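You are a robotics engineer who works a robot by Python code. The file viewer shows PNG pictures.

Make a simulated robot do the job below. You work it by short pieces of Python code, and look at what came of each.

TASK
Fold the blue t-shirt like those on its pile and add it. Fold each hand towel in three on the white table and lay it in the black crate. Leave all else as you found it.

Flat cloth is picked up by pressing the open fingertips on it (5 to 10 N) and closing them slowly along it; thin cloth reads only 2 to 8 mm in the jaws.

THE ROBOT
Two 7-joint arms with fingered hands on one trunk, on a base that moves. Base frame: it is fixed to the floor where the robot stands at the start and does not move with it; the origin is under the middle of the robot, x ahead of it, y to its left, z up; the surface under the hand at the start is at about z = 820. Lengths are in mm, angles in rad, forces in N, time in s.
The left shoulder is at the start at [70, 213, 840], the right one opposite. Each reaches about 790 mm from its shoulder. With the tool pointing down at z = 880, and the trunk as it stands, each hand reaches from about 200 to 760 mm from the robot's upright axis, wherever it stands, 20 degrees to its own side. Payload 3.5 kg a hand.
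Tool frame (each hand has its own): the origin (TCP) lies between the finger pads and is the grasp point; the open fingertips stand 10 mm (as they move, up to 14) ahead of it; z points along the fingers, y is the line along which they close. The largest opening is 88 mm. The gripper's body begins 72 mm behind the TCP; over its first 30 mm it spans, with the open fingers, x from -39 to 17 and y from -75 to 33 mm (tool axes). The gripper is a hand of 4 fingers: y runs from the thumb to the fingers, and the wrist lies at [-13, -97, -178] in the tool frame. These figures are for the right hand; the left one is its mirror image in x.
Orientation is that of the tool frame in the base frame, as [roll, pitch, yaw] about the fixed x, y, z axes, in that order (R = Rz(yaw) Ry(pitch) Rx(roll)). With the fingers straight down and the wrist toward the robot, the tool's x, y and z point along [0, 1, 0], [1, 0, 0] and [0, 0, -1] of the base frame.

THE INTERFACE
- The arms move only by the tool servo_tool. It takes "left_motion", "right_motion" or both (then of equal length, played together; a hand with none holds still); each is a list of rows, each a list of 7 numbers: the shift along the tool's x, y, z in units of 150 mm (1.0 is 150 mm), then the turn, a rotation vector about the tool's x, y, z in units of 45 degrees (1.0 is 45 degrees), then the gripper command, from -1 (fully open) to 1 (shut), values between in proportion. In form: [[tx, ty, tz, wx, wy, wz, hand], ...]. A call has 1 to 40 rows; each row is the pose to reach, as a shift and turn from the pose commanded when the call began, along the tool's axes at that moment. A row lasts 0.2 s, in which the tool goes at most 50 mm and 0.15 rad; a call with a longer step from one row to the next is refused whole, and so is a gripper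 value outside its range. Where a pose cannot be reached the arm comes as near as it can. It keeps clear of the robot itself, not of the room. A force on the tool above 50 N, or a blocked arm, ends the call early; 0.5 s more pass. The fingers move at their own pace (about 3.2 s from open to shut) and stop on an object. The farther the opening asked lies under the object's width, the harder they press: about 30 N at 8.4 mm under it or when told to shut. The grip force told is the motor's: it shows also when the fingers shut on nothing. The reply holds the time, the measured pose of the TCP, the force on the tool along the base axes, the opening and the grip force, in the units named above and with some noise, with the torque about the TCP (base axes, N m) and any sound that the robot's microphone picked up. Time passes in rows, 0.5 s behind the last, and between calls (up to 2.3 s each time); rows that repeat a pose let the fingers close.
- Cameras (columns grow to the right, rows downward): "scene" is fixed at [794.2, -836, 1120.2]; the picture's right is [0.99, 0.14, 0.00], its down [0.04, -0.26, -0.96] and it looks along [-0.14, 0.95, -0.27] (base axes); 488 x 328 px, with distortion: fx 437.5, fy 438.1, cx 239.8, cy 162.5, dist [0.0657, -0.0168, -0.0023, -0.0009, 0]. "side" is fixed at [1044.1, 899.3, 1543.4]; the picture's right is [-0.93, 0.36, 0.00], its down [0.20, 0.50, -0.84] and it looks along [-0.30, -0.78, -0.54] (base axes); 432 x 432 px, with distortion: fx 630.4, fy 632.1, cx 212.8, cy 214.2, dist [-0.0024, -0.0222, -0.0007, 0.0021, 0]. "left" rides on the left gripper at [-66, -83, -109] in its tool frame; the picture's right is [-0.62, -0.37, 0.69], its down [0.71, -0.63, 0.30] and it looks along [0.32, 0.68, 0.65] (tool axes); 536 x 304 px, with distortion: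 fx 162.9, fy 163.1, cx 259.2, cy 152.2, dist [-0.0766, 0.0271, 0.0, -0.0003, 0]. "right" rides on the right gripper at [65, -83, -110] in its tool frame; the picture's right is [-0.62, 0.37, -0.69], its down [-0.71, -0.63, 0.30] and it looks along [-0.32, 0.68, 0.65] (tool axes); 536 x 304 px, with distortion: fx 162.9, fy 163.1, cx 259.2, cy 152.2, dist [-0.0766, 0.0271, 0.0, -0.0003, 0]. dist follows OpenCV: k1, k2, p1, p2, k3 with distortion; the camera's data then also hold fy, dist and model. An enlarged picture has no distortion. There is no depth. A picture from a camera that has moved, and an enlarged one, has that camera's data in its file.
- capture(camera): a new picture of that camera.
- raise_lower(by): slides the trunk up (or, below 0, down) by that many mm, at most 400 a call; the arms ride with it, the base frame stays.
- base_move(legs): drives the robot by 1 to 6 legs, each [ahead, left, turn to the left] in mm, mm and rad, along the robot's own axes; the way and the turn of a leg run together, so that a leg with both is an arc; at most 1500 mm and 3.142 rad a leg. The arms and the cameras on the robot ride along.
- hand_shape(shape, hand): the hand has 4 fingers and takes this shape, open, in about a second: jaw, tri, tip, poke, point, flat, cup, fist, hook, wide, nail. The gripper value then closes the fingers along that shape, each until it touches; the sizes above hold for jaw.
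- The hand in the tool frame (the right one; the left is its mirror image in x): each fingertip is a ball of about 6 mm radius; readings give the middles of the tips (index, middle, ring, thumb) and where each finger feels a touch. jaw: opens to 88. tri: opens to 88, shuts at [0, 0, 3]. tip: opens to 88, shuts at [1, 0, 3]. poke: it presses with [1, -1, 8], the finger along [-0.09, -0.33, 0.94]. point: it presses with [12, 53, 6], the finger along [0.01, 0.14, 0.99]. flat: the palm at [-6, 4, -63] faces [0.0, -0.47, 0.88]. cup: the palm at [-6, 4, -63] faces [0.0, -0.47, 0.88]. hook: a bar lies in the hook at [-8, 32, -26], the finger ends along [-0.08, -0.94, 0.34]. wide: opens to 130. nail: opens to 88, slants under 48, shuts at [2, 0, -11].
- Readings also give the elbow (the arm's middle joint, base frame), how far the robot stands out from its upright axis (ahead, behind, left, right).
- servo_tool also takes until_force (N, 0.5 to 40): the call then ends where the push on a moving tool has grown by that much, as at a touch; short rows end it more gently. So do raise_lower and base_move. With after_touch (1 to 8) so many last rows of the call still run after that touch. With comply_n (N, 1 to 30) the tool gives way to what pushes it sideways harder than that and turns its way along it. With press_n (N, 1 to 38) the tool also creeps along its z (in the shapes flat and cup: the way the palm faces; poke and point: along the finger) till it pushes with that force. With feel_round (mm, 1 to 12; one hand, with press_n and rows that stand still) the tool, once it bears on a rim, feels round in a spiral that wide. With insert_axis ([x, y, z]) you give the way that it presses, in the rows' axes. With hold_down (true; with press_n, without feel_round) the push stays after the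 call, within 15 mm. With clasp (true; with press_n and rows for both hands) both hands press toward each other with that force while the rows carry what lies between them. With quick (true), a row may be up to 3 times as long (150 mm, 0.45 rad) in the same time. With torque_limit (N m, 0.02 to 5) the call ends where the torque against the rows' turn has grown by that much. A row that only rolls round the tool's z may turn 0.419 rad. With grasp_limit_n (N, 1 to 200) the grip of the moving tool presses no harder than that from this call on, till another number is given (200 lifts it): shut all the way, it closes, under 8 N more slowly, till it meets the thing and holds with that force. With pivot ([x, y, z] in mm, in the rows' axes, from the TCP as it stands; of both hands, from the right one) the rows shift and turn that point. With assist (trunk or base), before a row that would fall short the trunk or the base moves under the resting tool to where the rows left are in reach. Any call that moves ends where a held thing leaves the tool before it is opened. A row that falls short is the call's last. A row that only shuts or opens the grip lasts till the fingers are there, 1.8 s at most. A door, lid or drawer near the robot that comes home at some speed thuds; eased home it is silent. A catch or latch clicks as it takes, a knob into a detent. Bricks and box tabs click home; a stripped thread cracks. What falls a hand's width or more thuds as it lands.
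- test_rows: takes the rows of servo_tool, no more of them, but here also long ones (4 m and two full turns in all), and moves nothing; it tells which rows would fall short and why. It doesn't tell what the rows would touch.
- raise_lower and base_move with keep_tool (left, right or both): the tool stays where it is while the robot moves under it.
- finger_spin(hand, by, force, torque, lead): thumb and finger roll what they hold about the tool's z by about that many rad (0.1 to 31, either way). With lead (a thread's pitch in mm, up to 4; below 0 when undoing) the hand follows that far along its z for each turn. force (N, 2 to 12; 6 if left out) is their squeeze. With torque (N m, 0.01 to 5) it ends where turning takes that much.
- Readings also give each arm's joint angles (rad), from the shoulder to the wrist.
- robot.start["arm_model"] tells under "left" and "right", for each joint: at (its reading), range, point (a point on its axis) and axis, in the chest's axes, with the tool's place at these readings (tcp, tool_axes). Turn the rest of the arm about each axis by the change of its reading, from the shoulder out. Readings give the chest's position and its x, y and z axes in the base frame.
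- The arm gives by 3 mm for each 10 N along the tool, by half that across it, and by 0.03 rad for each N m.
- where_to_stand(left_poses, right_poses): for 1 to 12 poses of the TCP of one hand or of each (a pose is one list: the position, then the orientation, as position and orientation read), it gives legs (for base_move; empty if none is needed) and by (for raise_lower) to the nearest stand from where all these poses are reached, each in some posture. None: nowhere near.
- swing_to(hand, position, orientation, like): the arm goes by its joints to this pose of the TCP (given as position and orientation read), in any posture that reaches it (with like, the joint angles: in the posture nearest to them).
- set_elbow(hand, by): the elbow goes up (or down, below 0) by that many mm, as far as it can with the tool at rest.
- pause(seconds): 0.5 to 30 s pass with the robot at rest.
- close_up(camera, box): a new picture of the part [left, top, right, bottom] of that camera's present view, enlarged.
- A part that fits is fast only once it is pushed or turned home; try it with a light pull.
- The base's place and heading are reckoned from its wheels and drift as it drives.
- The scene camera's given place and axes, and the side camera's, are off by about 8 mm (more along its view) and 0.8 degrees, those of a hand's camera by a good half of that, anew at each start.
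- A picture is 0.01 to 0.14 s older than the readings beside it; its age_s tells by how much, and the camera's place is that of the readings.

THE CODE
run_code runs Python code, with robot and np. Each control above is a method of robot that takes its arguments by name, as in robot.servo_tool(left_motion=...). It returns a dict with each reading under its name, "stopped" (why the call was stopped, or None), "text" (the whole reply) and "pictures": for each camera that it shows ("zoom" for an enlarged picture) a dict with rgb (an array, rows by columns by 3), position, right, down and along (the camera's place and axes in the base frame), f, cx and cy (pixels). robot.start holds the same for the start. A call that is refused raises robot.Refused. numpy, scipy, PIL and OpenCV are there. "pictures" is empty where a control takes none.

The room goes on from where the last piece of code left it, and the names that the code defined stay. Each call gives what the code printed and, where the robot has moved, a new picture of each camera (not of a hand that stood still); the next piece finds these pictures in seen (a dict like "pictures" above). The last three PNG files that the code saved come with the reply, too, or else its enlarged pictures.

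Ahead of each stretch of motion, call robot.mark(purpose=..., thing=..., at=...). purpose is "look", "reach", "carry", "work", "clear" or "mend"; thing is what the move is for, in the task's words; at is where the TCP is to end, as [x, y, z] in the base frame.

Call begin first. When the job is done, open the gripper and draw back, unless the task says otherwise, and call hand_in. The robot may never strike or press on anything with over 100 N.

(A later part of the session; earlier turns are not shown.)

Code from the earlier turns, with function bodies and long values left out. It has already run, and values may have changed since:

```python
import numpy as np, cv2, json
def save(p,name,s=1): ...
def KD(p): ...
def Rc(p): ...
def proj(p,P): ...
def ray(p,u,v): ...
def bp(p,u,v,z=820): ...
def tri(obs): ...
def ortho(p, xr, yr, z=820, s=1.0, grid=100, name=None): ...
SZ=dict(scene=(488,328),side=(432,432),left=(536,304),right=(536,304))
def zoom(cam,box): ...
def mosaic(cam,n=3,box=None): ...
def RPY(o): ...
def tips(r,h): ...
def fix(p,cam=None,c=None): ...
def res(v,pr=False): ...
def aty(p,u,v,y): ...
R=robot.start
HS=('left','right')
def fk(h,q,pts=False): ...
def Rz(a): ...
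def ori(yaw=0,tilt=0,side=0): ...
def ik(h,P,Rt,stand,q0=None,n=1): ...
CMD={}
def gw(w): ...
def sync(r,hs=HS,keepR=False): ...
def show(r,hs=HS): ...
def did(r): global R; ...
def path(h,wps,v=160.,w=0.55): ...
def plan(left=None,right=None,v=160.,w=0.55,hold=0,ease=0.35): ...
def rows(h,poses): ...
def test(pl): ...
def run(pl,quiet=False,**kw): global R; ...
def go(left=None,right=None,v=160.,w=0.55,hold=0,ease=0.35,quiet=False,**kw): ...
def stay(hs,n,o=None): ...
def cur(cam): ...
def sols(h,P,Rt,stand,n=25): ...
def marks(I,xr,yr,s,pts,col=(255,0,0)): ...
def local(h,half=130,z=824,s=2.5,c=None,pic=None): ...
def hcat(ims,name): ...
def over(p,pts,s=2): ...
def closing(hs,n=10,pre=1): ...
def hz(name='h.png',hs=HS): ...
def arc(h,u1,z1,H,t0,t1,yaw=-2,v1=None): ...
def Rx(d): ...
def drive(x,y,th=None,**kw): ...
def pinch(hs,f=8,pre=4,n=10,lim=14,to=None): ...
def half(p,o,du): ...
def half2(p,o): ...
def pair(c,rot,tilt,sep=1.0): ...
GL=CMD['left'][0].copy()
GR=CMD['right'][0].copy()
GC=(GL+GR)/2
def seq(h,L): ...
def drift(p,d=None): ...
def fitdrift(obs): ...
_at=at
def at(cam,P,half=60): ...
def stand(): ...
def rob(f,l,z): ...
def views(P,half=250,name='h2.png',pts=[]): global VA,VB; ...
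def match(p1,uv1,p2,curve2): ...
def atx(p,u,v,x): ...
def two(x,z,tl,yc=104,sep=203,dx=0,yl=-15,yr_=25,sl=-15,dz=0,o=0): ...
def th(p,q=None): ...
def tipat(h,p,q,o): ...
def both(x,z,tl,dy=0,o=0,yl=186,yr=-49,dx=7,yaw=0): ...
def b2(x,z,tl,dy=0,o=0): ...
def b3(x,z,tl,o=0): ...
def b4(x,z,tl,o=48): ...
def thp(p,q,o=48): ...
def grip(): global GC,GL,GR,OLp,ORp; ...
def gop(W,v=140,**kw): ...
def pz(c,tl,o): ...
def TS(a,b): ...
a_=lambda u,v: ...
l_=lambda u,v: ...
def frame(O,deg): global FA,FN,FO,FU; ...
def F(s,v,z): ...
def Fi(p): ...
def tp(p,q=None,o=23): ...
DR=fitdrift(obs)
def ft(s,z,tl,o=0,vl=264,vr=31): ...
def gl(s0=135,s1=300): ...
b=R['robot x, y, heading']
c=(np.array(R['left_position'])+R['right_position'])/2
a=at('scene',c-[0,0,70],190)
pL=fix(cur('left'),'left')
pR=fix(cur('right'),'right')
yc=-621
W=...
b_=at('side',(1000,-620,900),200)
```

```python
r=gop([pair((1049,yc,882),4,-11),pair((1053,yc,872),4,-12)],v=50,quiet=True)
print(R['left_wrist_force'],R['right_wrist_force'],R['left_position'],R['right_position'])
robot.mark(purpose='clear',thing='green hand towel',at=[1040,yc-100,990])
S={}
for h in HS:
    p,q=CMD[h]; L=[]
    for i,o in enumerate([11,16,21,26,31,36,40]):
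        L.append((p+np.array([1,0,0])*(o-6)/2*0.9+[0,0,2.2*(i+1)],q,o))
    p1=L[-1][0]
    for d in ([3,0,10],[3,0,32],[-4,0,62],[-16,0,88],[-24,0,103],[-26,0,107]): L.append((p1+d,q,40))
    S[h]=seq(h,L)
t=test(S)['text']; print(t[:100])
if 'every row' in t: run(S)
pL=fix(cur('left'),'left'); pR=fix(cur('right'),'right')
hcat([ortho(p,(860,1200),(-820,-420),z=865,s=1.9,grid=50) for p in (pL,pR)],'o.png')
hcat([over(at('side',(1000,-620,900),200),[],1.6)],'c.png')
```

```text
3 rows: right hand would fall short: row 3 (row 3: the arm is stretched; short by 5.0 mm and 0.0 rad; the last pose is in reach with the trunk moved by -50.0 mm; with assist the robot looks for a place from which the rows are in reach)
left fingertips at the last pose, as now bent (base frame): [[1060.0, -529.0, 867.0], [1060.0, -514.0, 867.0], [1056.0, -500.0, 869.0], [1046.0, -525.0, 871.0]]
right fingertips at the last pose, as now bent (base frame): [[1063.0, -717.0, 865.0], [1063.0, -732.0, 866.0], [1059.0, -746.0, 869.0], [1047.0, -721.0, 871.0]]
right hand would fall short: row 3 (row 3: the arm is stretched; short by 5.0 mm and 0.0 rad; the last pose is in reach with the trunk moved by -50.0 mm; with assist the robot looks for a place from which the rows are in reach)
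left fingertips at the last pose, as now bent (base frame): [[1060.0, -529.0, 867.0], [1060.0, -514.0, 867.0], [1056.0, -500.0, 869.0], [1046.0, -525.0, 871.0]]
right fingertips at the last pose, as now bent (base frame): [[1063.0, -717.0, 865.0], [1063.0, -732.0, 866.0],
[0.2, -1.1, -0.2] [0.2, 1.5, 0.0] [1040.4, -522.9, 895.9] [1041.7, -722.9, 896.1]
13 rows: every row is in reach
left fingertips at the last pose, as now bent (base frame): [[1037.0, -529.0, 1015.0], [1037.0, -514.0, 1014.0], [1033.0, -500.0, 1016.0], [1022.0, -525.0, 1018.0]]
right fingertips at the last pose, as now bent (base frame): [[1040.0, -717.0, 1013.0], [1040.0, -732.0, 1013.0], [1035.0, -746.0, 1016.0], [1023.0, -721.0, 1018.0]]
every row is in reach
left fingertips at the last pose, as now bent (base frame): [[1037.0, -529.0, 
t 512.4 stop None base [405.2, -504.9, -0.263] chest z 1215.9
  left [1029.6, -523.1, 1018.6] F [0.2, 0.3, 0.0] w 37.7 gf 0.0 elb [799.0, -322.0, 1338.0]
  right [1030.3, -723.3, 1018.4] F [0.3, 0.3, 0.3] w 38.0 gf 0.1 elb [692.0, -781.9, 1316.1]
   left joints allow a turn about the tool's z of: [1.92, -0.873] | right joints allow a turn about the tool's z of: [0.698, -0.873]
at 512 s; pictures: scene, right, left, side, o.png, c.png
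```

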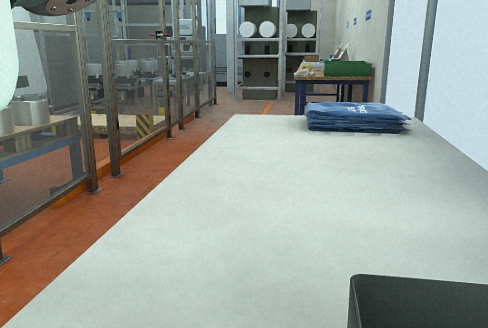

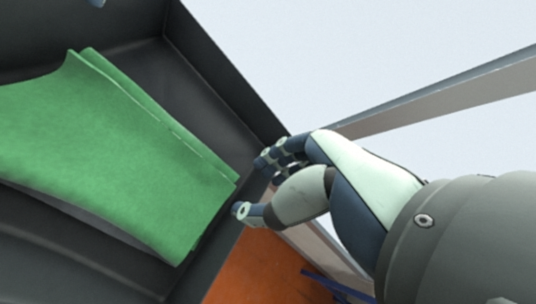

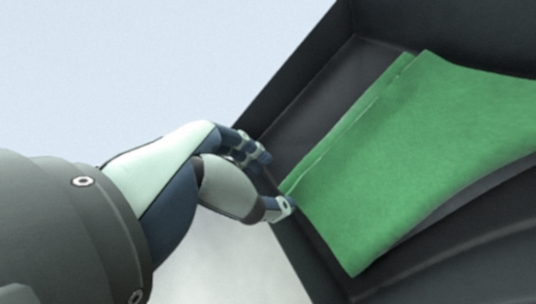

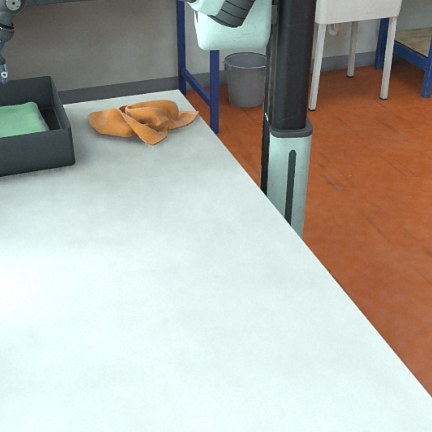

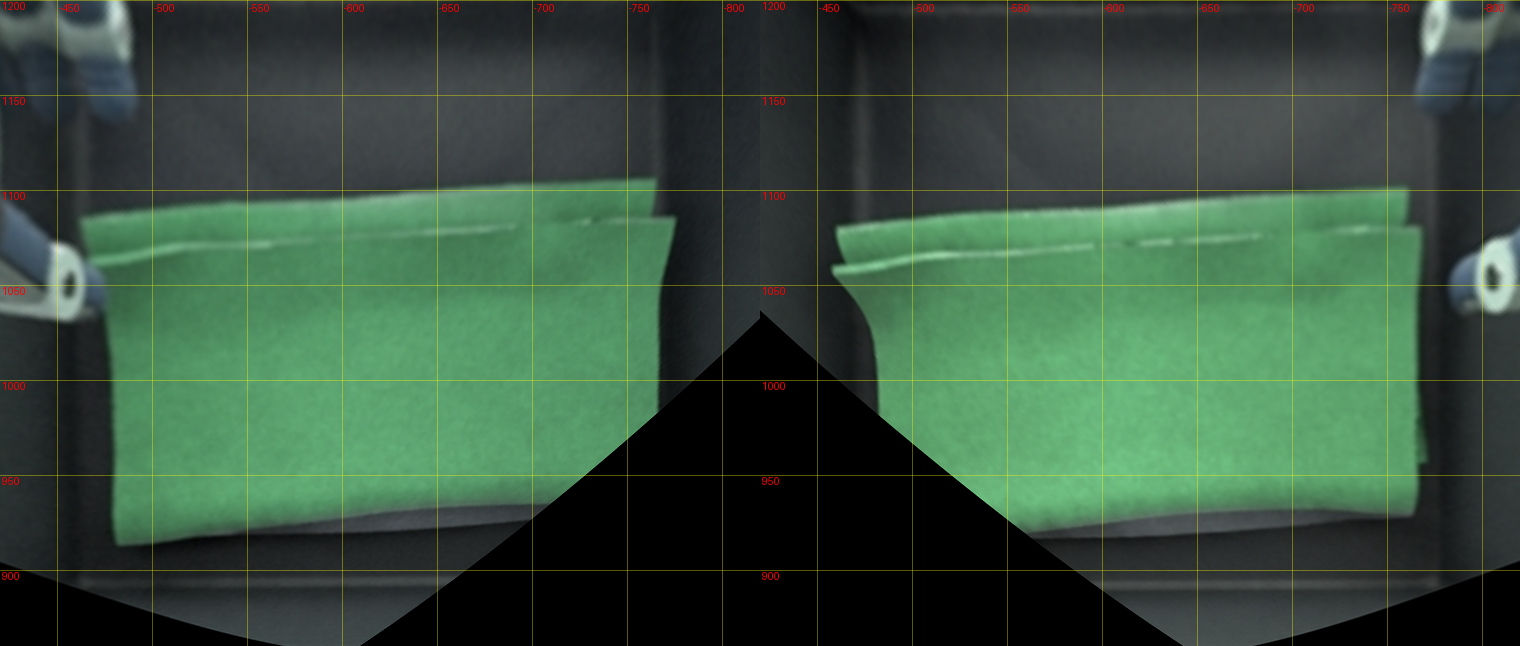

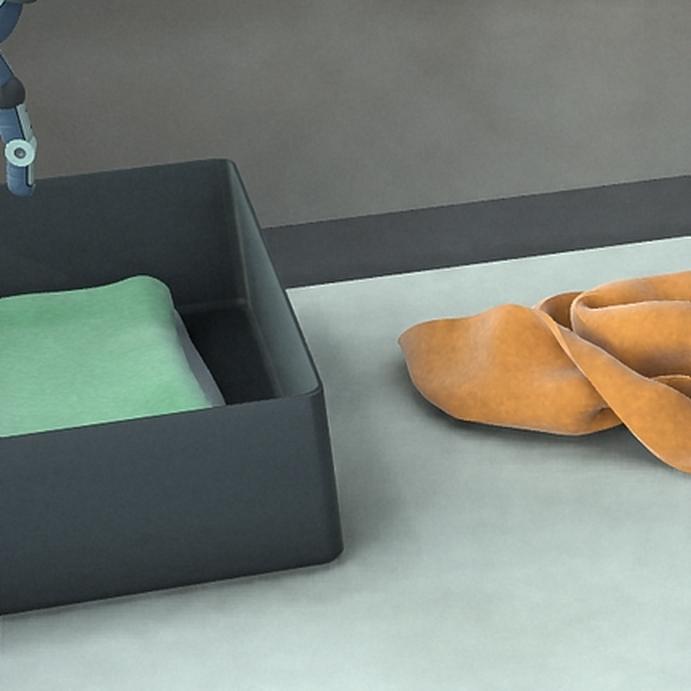

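```python
zr=zoom('right',[0,20,140,120]); zl=zoom('left',[340,20,480,120]); zr2=zoom('right',[140,160,280,280]); zl2=zoom('left',[260,170,400,290])
hcat([over(zr,[],1.5),over(zl,[],1.5)],'c.png'); hcat([over(zr2,[],1.5),over(zl2,[],1.5)],'d.png')
TL=tips(R,'left'); print(TL.round())
z1=_at('side',TL.mean(0)-[DR[0],DR[1],0],70); z2=_at('side',(640,-640,840),190)
hcat([over(drift(z1),TL,1.5),over(drift(z2),[],2.2)],'o.png')
```

```text
[[1055. -528. 1013.]
 [1054. -513. 1011.]
 [1055. -500. 1012.]
 [1003. -524. 1019.]]
at 512 s; pictures: c.png, d.png, o.png
```

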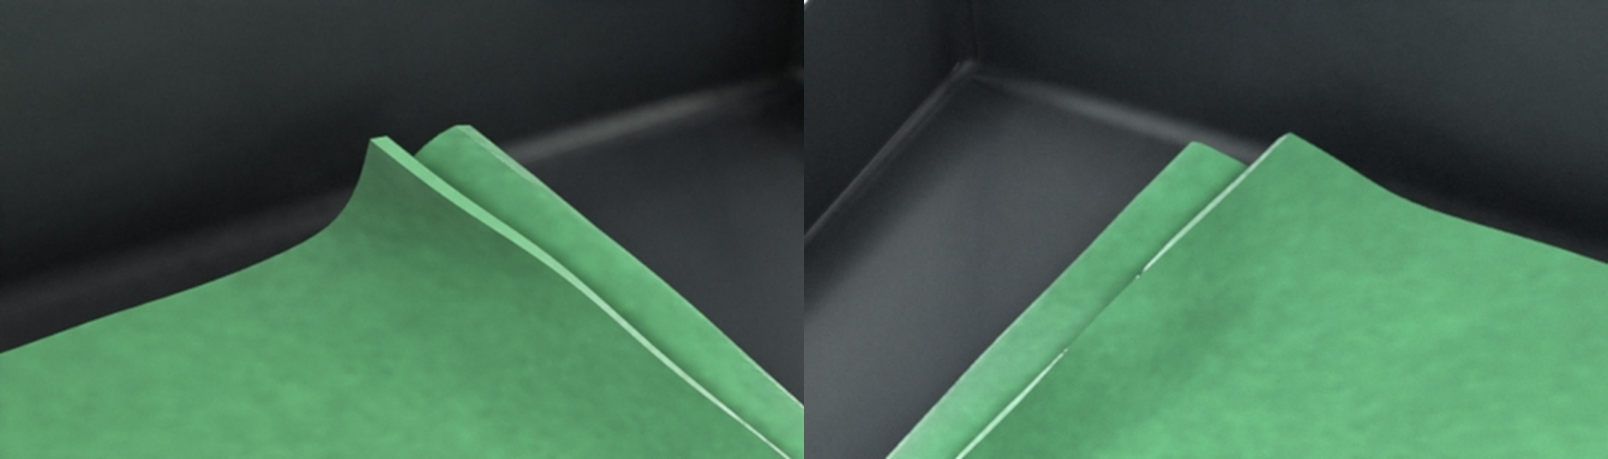

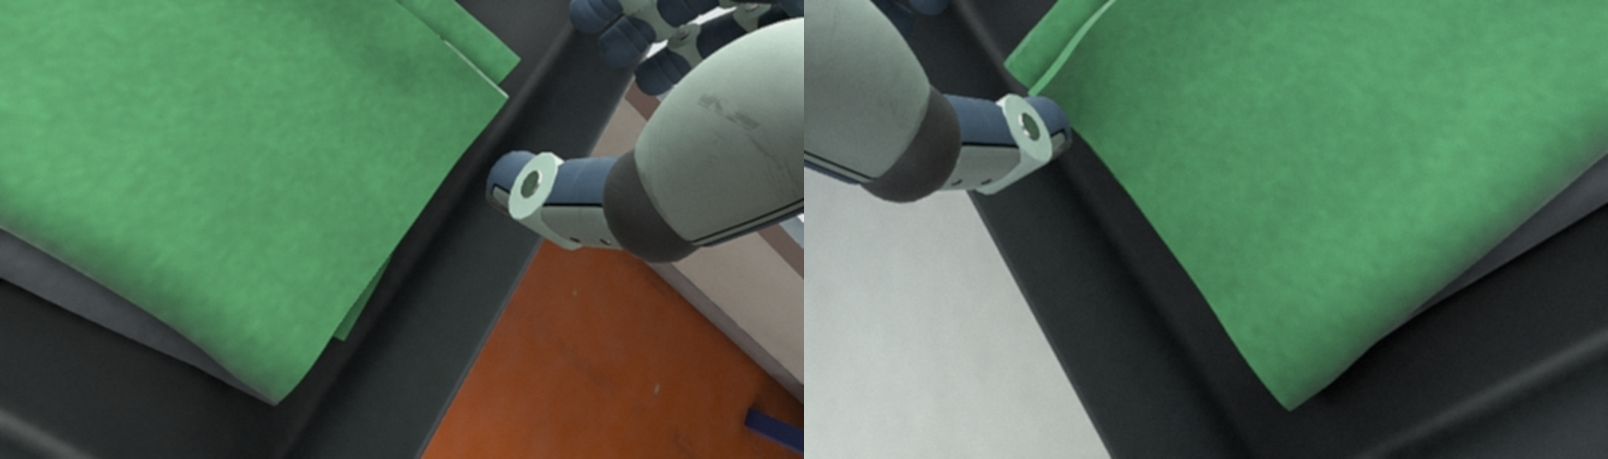

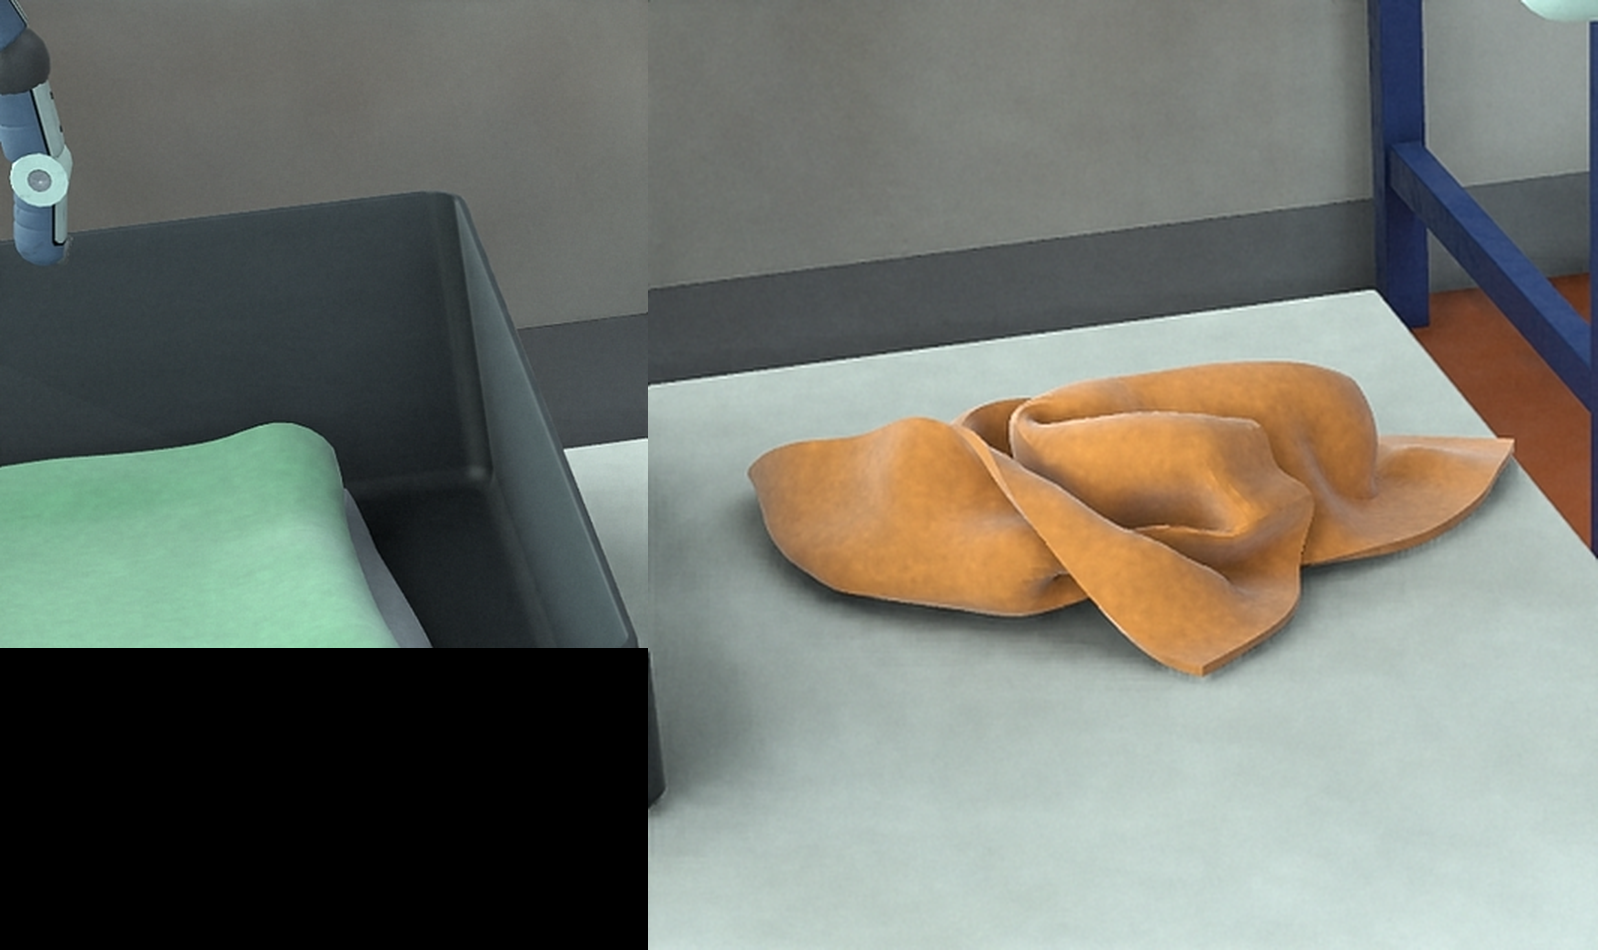

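```python
ps=drift(fix(cur('side'),'side'))
print('rack leg',bp(ps,216,133,0).round(),'bucket',bp(ps,245,106,0).round())
robot.mark(purpose='reach',thing='orange hand towel',at=[690,-600,1020])
r=drive(110,-550,0.0)
sync(R,keepR=True)
pL=fix(cur('left'),'left'); pR=fix(cur('right'),'right')
hcat([ortho(p,(430,830),(-800,-400),z=835,s=1.9,grid=50) for p in (pL,pR)],'o.png')
```

```text
rack leg [ -136. -2098.     0.] bucket [ -439. -2388.     0.]
t 515.0 stop None base [114.9, -552.1, 0.001] chest z 1215.8
  left [722.0, -407.0, 1018.7] F [0.1, 0.1, -0.1] w 37.7 gf 0.0 elb [446.9, -272.0, 1338.2]
  right [774.4, -600.3, 1018.7] F [0.1, 0.2, 0.4] w 38.0 gf 0.0 elb [462.9, -743.2, 1316.0]
at 515 s; pictures: scene, right, left, side, o.png
```

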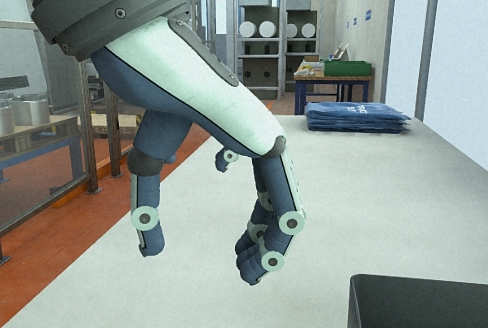

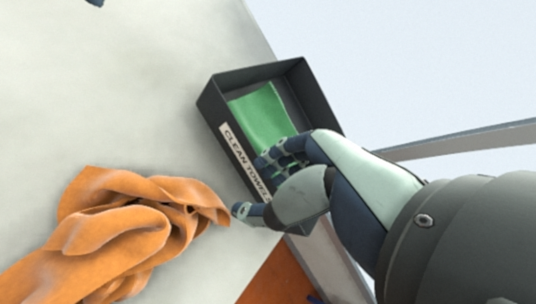

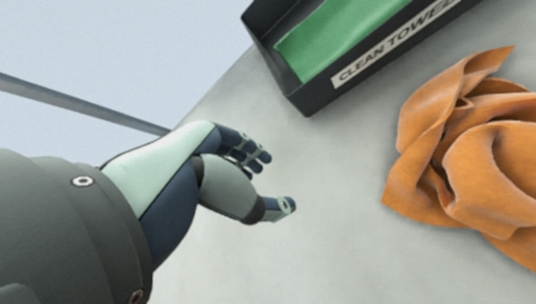

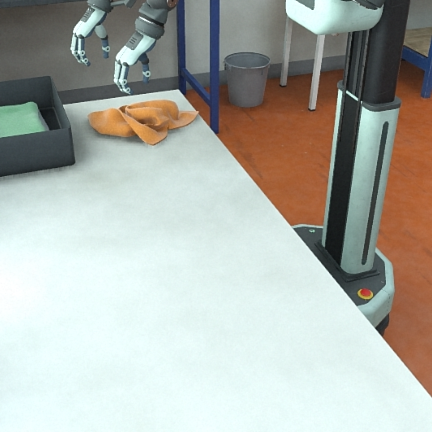

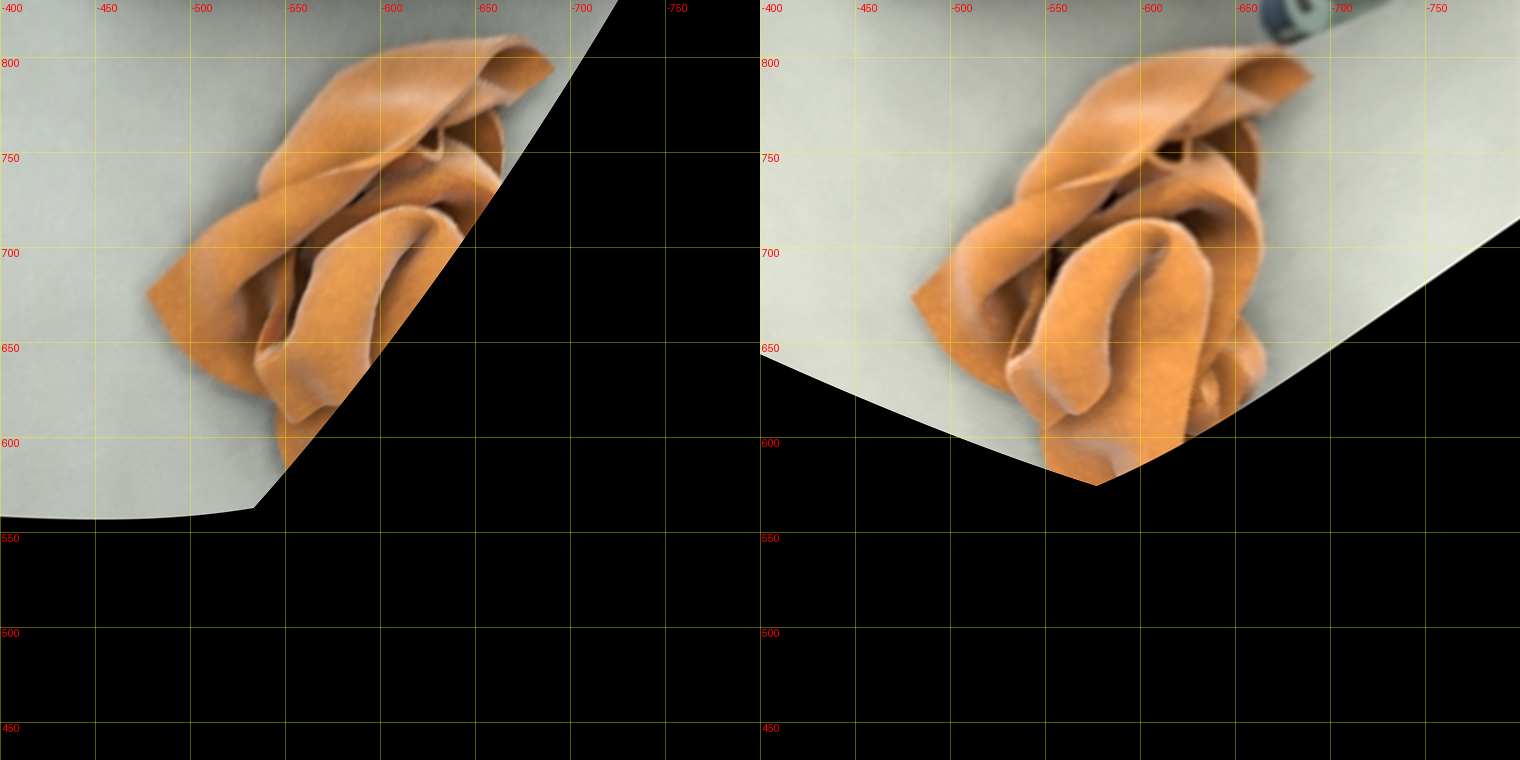

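```python
SZ.setdefault('left',(536,304)); SZ.setdefault('right',(536,304))
mR=fix(mosaic('right',2,[0,140,250,304]),'right'); mL=fix(mosaic('left',2,[360,30,536,290]),'left')
print(mR['rgb'].shape,mL['rgb'].shape)
ortho(mR,(560,830),(-720,-450),z=840,s=4,grid=50).save('c.png')
ortho(mL,(560,830),(-720,-450),z=840,s=4,grid=50).save('d.png')
TL=tips(R,'left'); TR=tips(R,'right')
zs=[_at('side',TR.mean(0)-[DR[0],DR[1],0],70),_at('side',TL.mean(0)-[DR[0],DR[1],0],70),cur('scene')]
hcat([over(drift(zs[0]),TR,1.3),over(drift(zs[1]),TL,1.3),over(drift(fix(zs[2])),np.vstack([TR,TL]),1.5)],'o.png')
```

```text
(582, 947, 3) (602, 639, 3)
at 515 s; pictures: c.png, d.png, o.png
```

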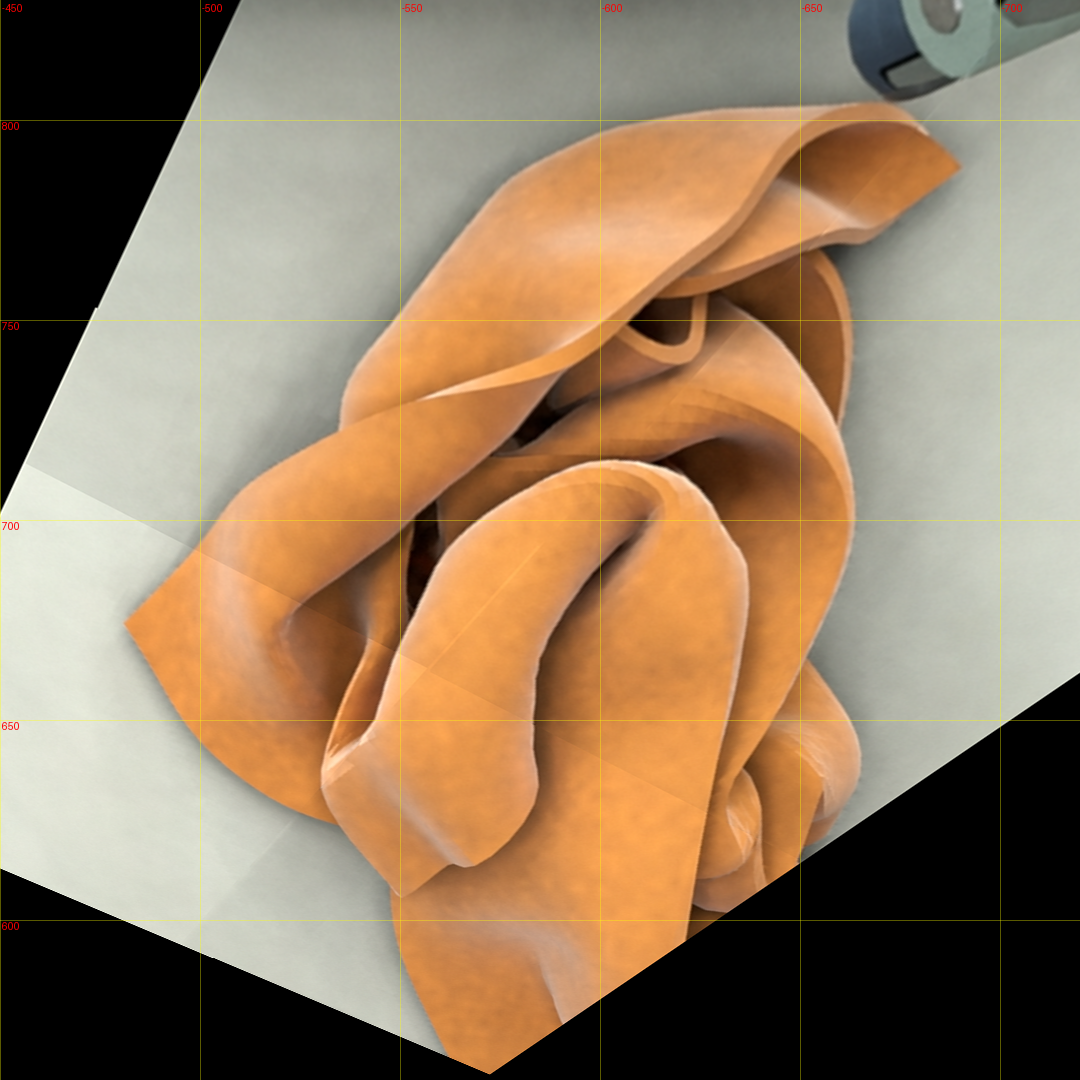

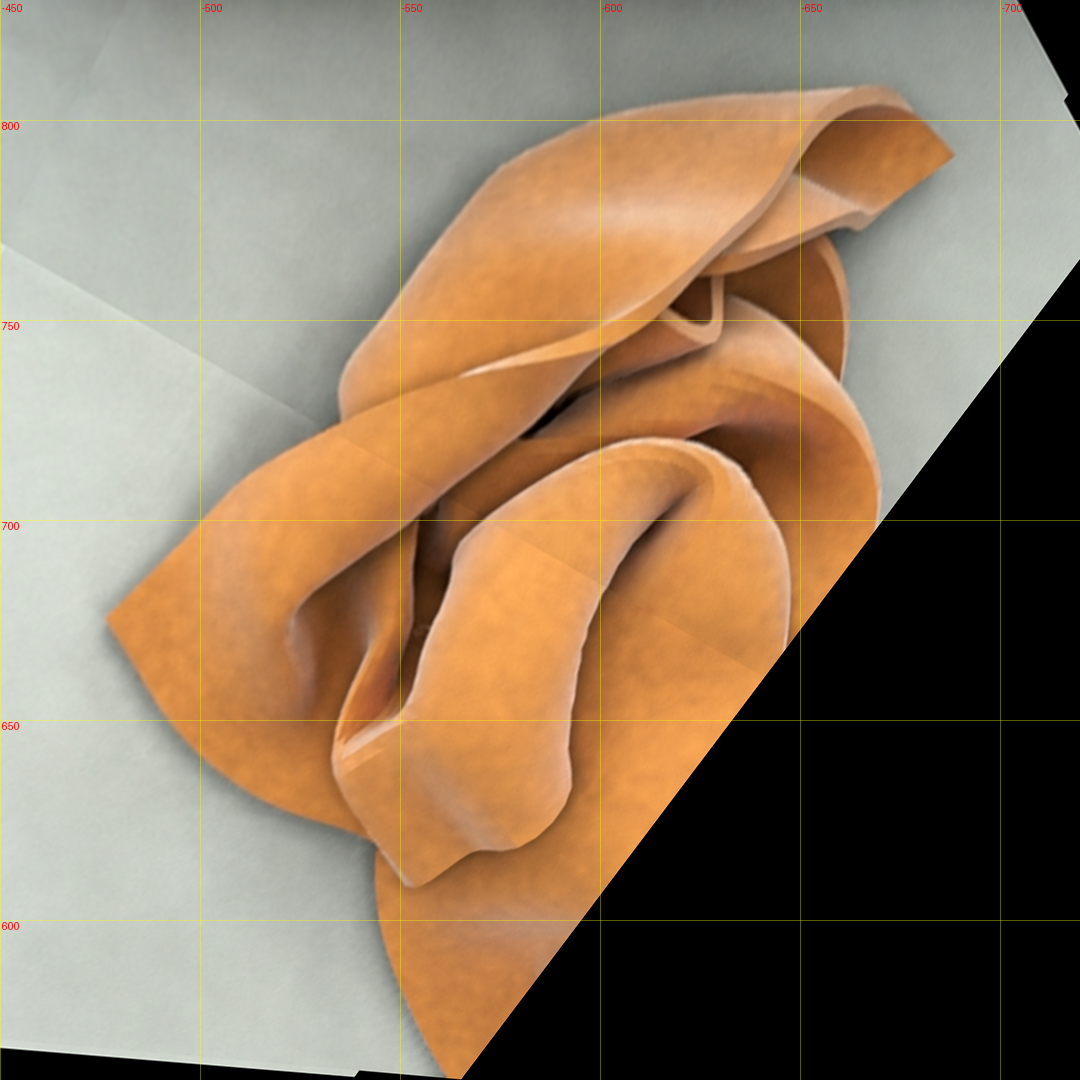

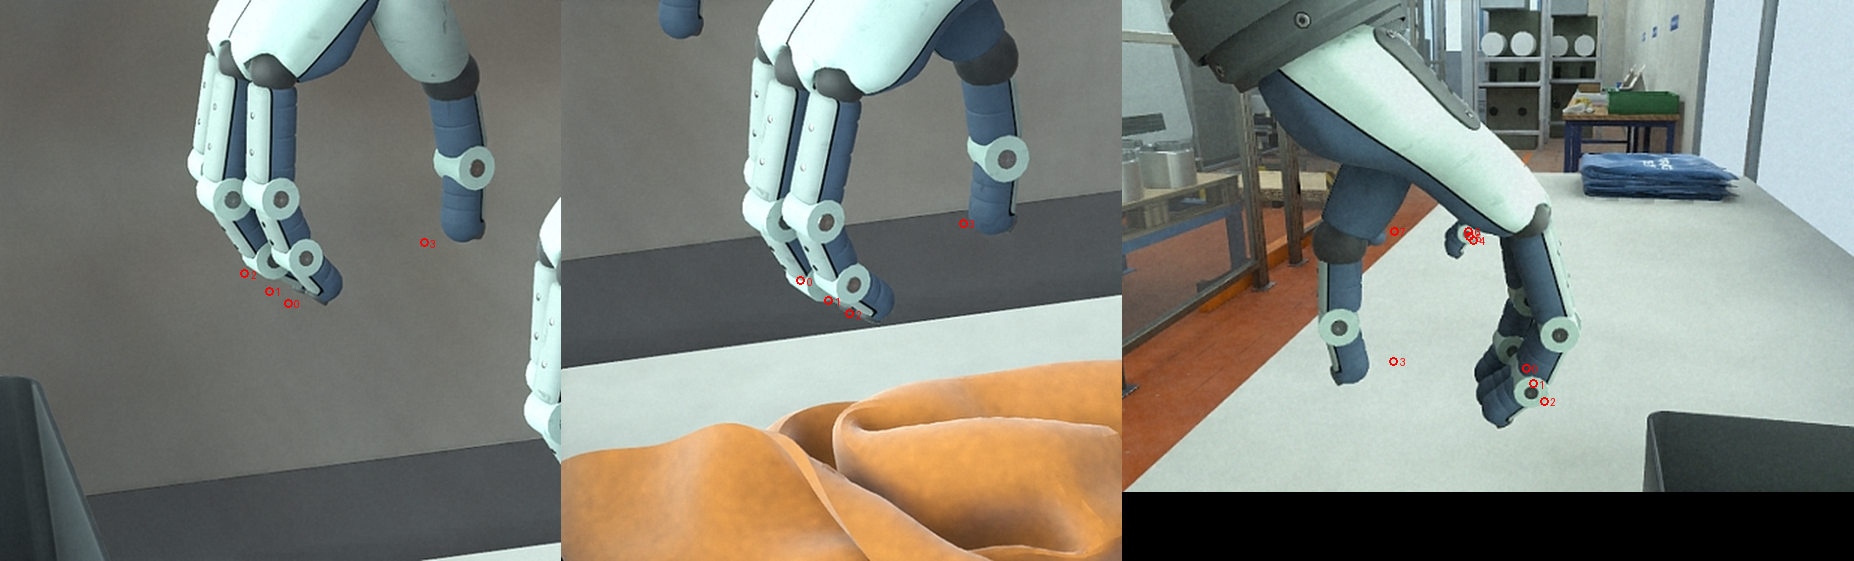

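```python
obs=[(zs[0],463/1.3,220/1.3,TR[3]),(zs[1],(991-561)/1.3,213/1.3,TL[3]),(fix(zs[2]),(1351-1122)/1.5,366/1.5,TR[3]),(fix(zs[2]),(1499-1122)/1.5,409/1.5,TR[2])]
DR=fitdrift(obs)
cR=np.array(mR['position']); cL=np.array(mL['position']); print(cR,cL)
def o2w(u,v): return np.array([830-v/4,-450-u/4,840.])
def tr2(a,b):
    A=np.zeros((3,3)); B=np.zeros(3)
    for c,p in ((cR,o2w(*a)),(cL,o2w(*b))):
        d=(p-c)/np.linalg.norm(p-c); M=np.eye(3)-np.outer(d,d); A+=M; B+=M@c
    return np.linalg.solve(A,B)
for n,a,b in [('M',(125,624),(106,620)),('N',(961,167),(954,155)),('kink',(868,236),(862,220)),('arch-cross',(775,178),(792,173)),('tip3',(400,895),(413,886)),('ridge',(325,772),(335,758)),('valley',(288,625),(290,625)),('loop',(690,360),(714,342)),('twist',(425,398),(465,375))]:
    print(n,tr2(a,b).round())
z2=drift(_at('side',(740,-600,840),100)); over(z2,[tr2((125,624),(106,620)),tr2((961,167),(954,155))],2.2).save('c.png')
zN=fix(zoom('right',[170,175,260,245]),'right'); over(zN,[],2).save('d.png')
```

```text
drift [ 8.733 22.916  0.024] res 2.6
[ 698.59  -558.707 1144.309] [ 678.487 -477.684 1143.886]
M [ 674. -477.  823.]
N [ 791. -692.  836.]
kink [ 774. -667.  838.]
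arch-cross [ 781. -639.  855.]
tip3 [ 611. -550.  853.]
ridge [ 641. -532.  852.]
valley [ 674. -522.  842.]
loop [ 738. -617.  863.]
twist [ 728. -556.  876.]
at 515 s; pictures: c.png, d.png
```

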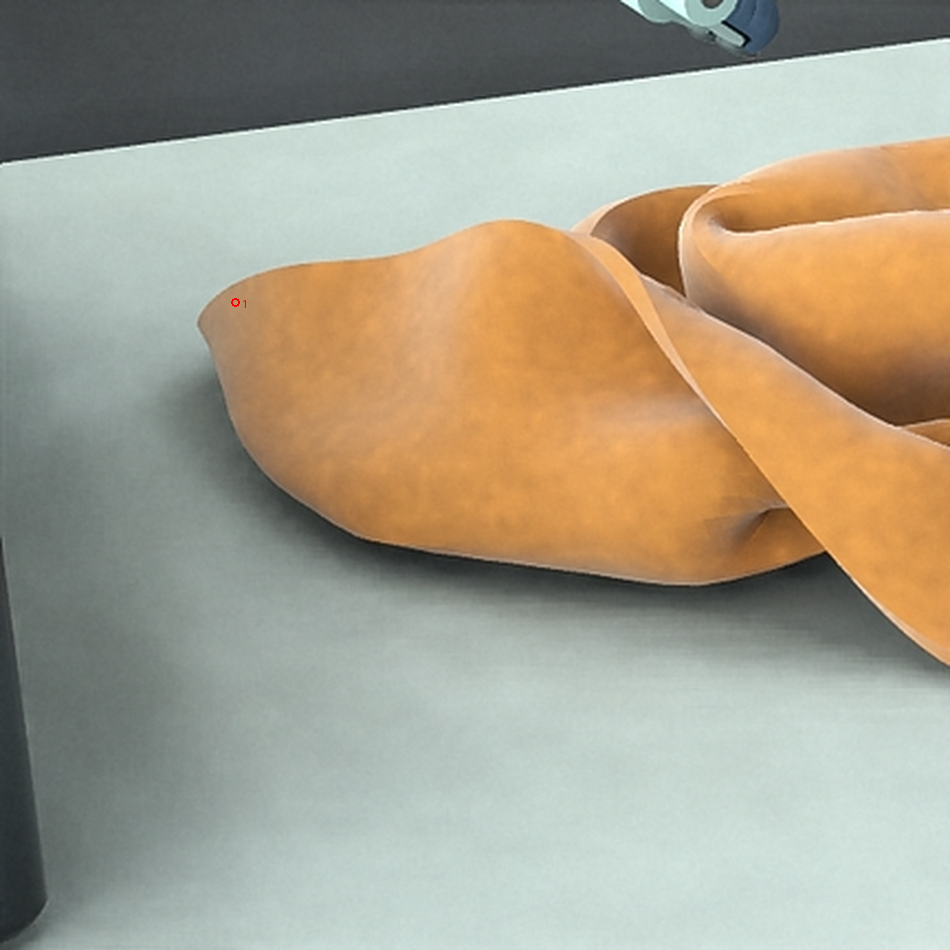

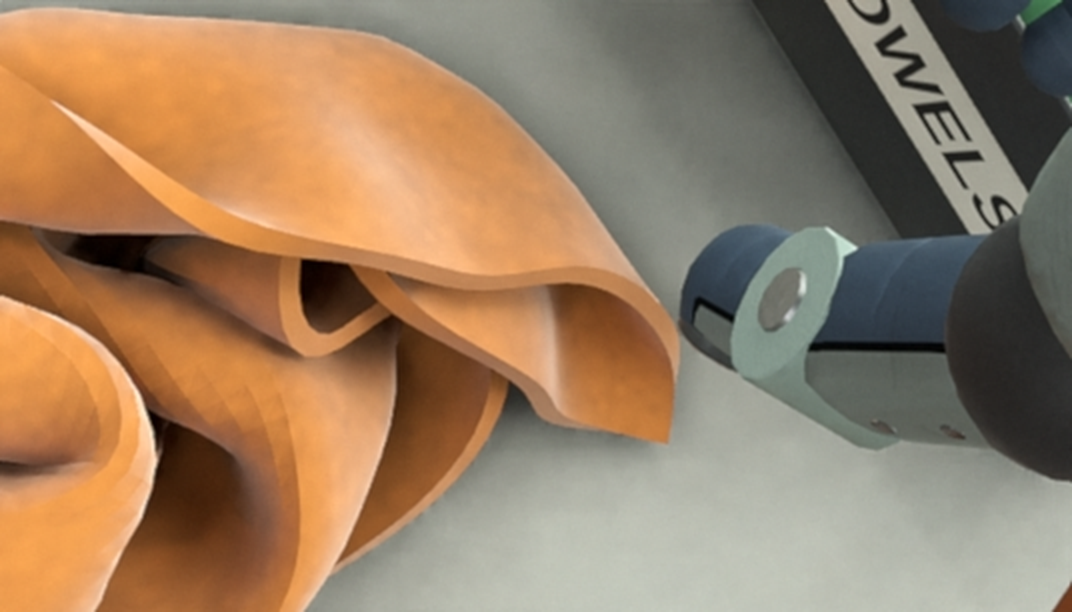

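```python
PM=np.array([675.5,-503.6,842]); qM=ori(38,-5,-3)
PN=np.array([803,-675,845]); qN=ori(-35,-8,3)
pl=plan(left=[([690,-470,950],ori(28,-8,-3),36),(PM+[0,0,40],qM,36)],right=[([795,-655,955],ori(-15,-9,3),36),(PN+[0,0,42],qN,36)],v=130)
t=test(pl)['text']; print(t[:700])
```

```text
9 rows: every row is in reach
left fingertips at the last pose, as now bent (base frame): [[699.0, -492.0, 877.0], [690.0, -481.0, 877.0], [682.0, -470.0, 878.0], [655.0, -520.0, 882.0]]
right fingertips at the last pose, as now bent (base frame): [[827.0, -686.0, 881.0], [818.0, -697.0, 880.0], [810.0, -710.0, 882.0], [781.0, -660.0, 887.0]]
every row is in reach
left fingertips at the last pose, as now bent (base frame): [[699.0, -492.0, 877.0], [690.0, -481.0, 877.0], [682.0, -470.0, 878.0], [655.0, -520.0, 882.0]]
right fingertips at the last pose, as now bent (base frame): [[827.0, -686.0, 881.0], [818.0, -697.0, 880.0], [810.0, -710.0, 882.0], [781.0, -660.0, 887.0]]
at 515 s; pictures: scene, side
```

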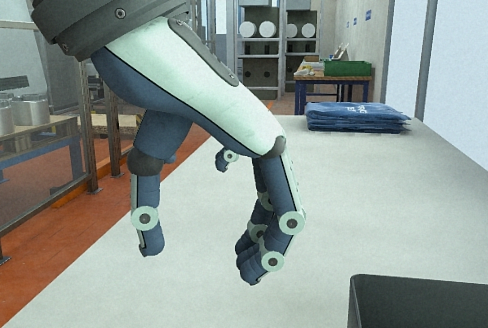

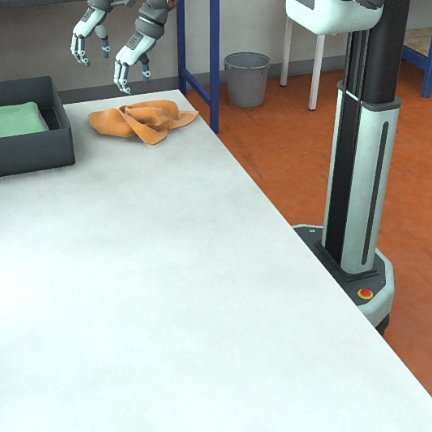

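```python
pl2=plan(left=[([690,-470,950],ori(28,-8,-3),36),(PM+[0,0,40],qM,36),(PM-[0,0,14],qM,36)],right=[([795,-655,955],ori(-15,-9,3),36),(PN+[0,0,42],qN,36),(PN-[0,0,17],qN,36)],v=130)
t=test(pl2)['text']; print(t[:600])
```

```text
11 rows: every row is in reach
left fingertips at the last pose, as now bent (base frame): [[699.0, -492.0, 823.0], [690.0, -481.0, 823.0], [682.0, -470.0, 824.0], [655.0, -520.0, 828.0]]
right fingertips at the last pose, as now bent (base frame): [[827.0, -686.0, 822.0], [819.0, -697.0, 821.0], [810.0, -710.0, 823.0], [782.0, -660.0, 828.0]]
every row is in reach
left fingertips at the last pose, as now bent (base frame): [[699.0, -492.0, 823.0], [690.0, -481.0, 823.0], [682.0, -470.0, 824.0], [655.0, -520.0, 828.0]]
right fingertips at the last pose, as now bent (base frame): [[827.0, -686.0, 822.0], [819.0, -697.0, 821.0], [810.0, -710.0, 823.0], [782.0, -660.0, 828.0]]
at 515 s; pictures: scene, side
```

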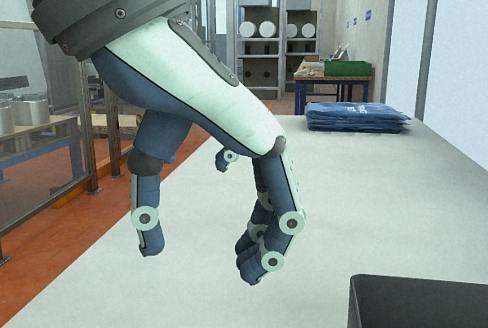

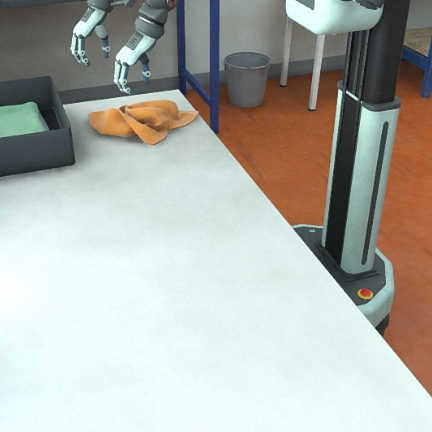

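```python
robot.mark(purpose='reach',thing='orange hand towel',at=[803,-675,830])
pl=plan(left=[([690,-470,950],ori(28,-8,-3),36),(PM+[0,0,32],qM,36)],right=[([795,-655,955],ori(-15,-9,3),36),(PN+[0,0,36],qN,36)],v=130)
run(pl)
TL=tips(R,'left'); TR=tips(R,'right')
zl=fix(zoom('left',[210,120,370,260]),'left'); zr=fix(zoom('right',[170,120,330,260]),'right')
dn=lambda T,z: np.c_[T[:,:2],np.full(len(T),z)]
hcat([over(zl,np.vstack([dn(TL,826),[[674,-477,823]]]),1.5),over(zr,np.vstack([dn(TR,826),[[791,-692,836]]]),1.5)],'c.png')
over(at('side',(740,-580,850),130),np.vstack([dn(TL,826),dn(TR,826)]),2).save('d.png')
```

```text
t 517.4 stop None base [114.9, -552.1, 0.001] chest z 1215.9
  left [674.9, -503.8, 873.7] F [0.1, 0.0, -0.1] w 35.4 gf 0.0 elb [476.0, -393.1, 1243.0]
  right [805.0, -674.1, 880.2] F [0.1, 0.6, 0.5] w 35.8 gf 0.0 elb [464.1, -684.9, 1160.0]
   left joints allow a turn about the tool's z of: [2.793, 0.0] | right joints allow a turn about the tool's z of: [0.0, 0.0]
at 517 s; pictures: scene, right, left, side, c.png, d.png
```

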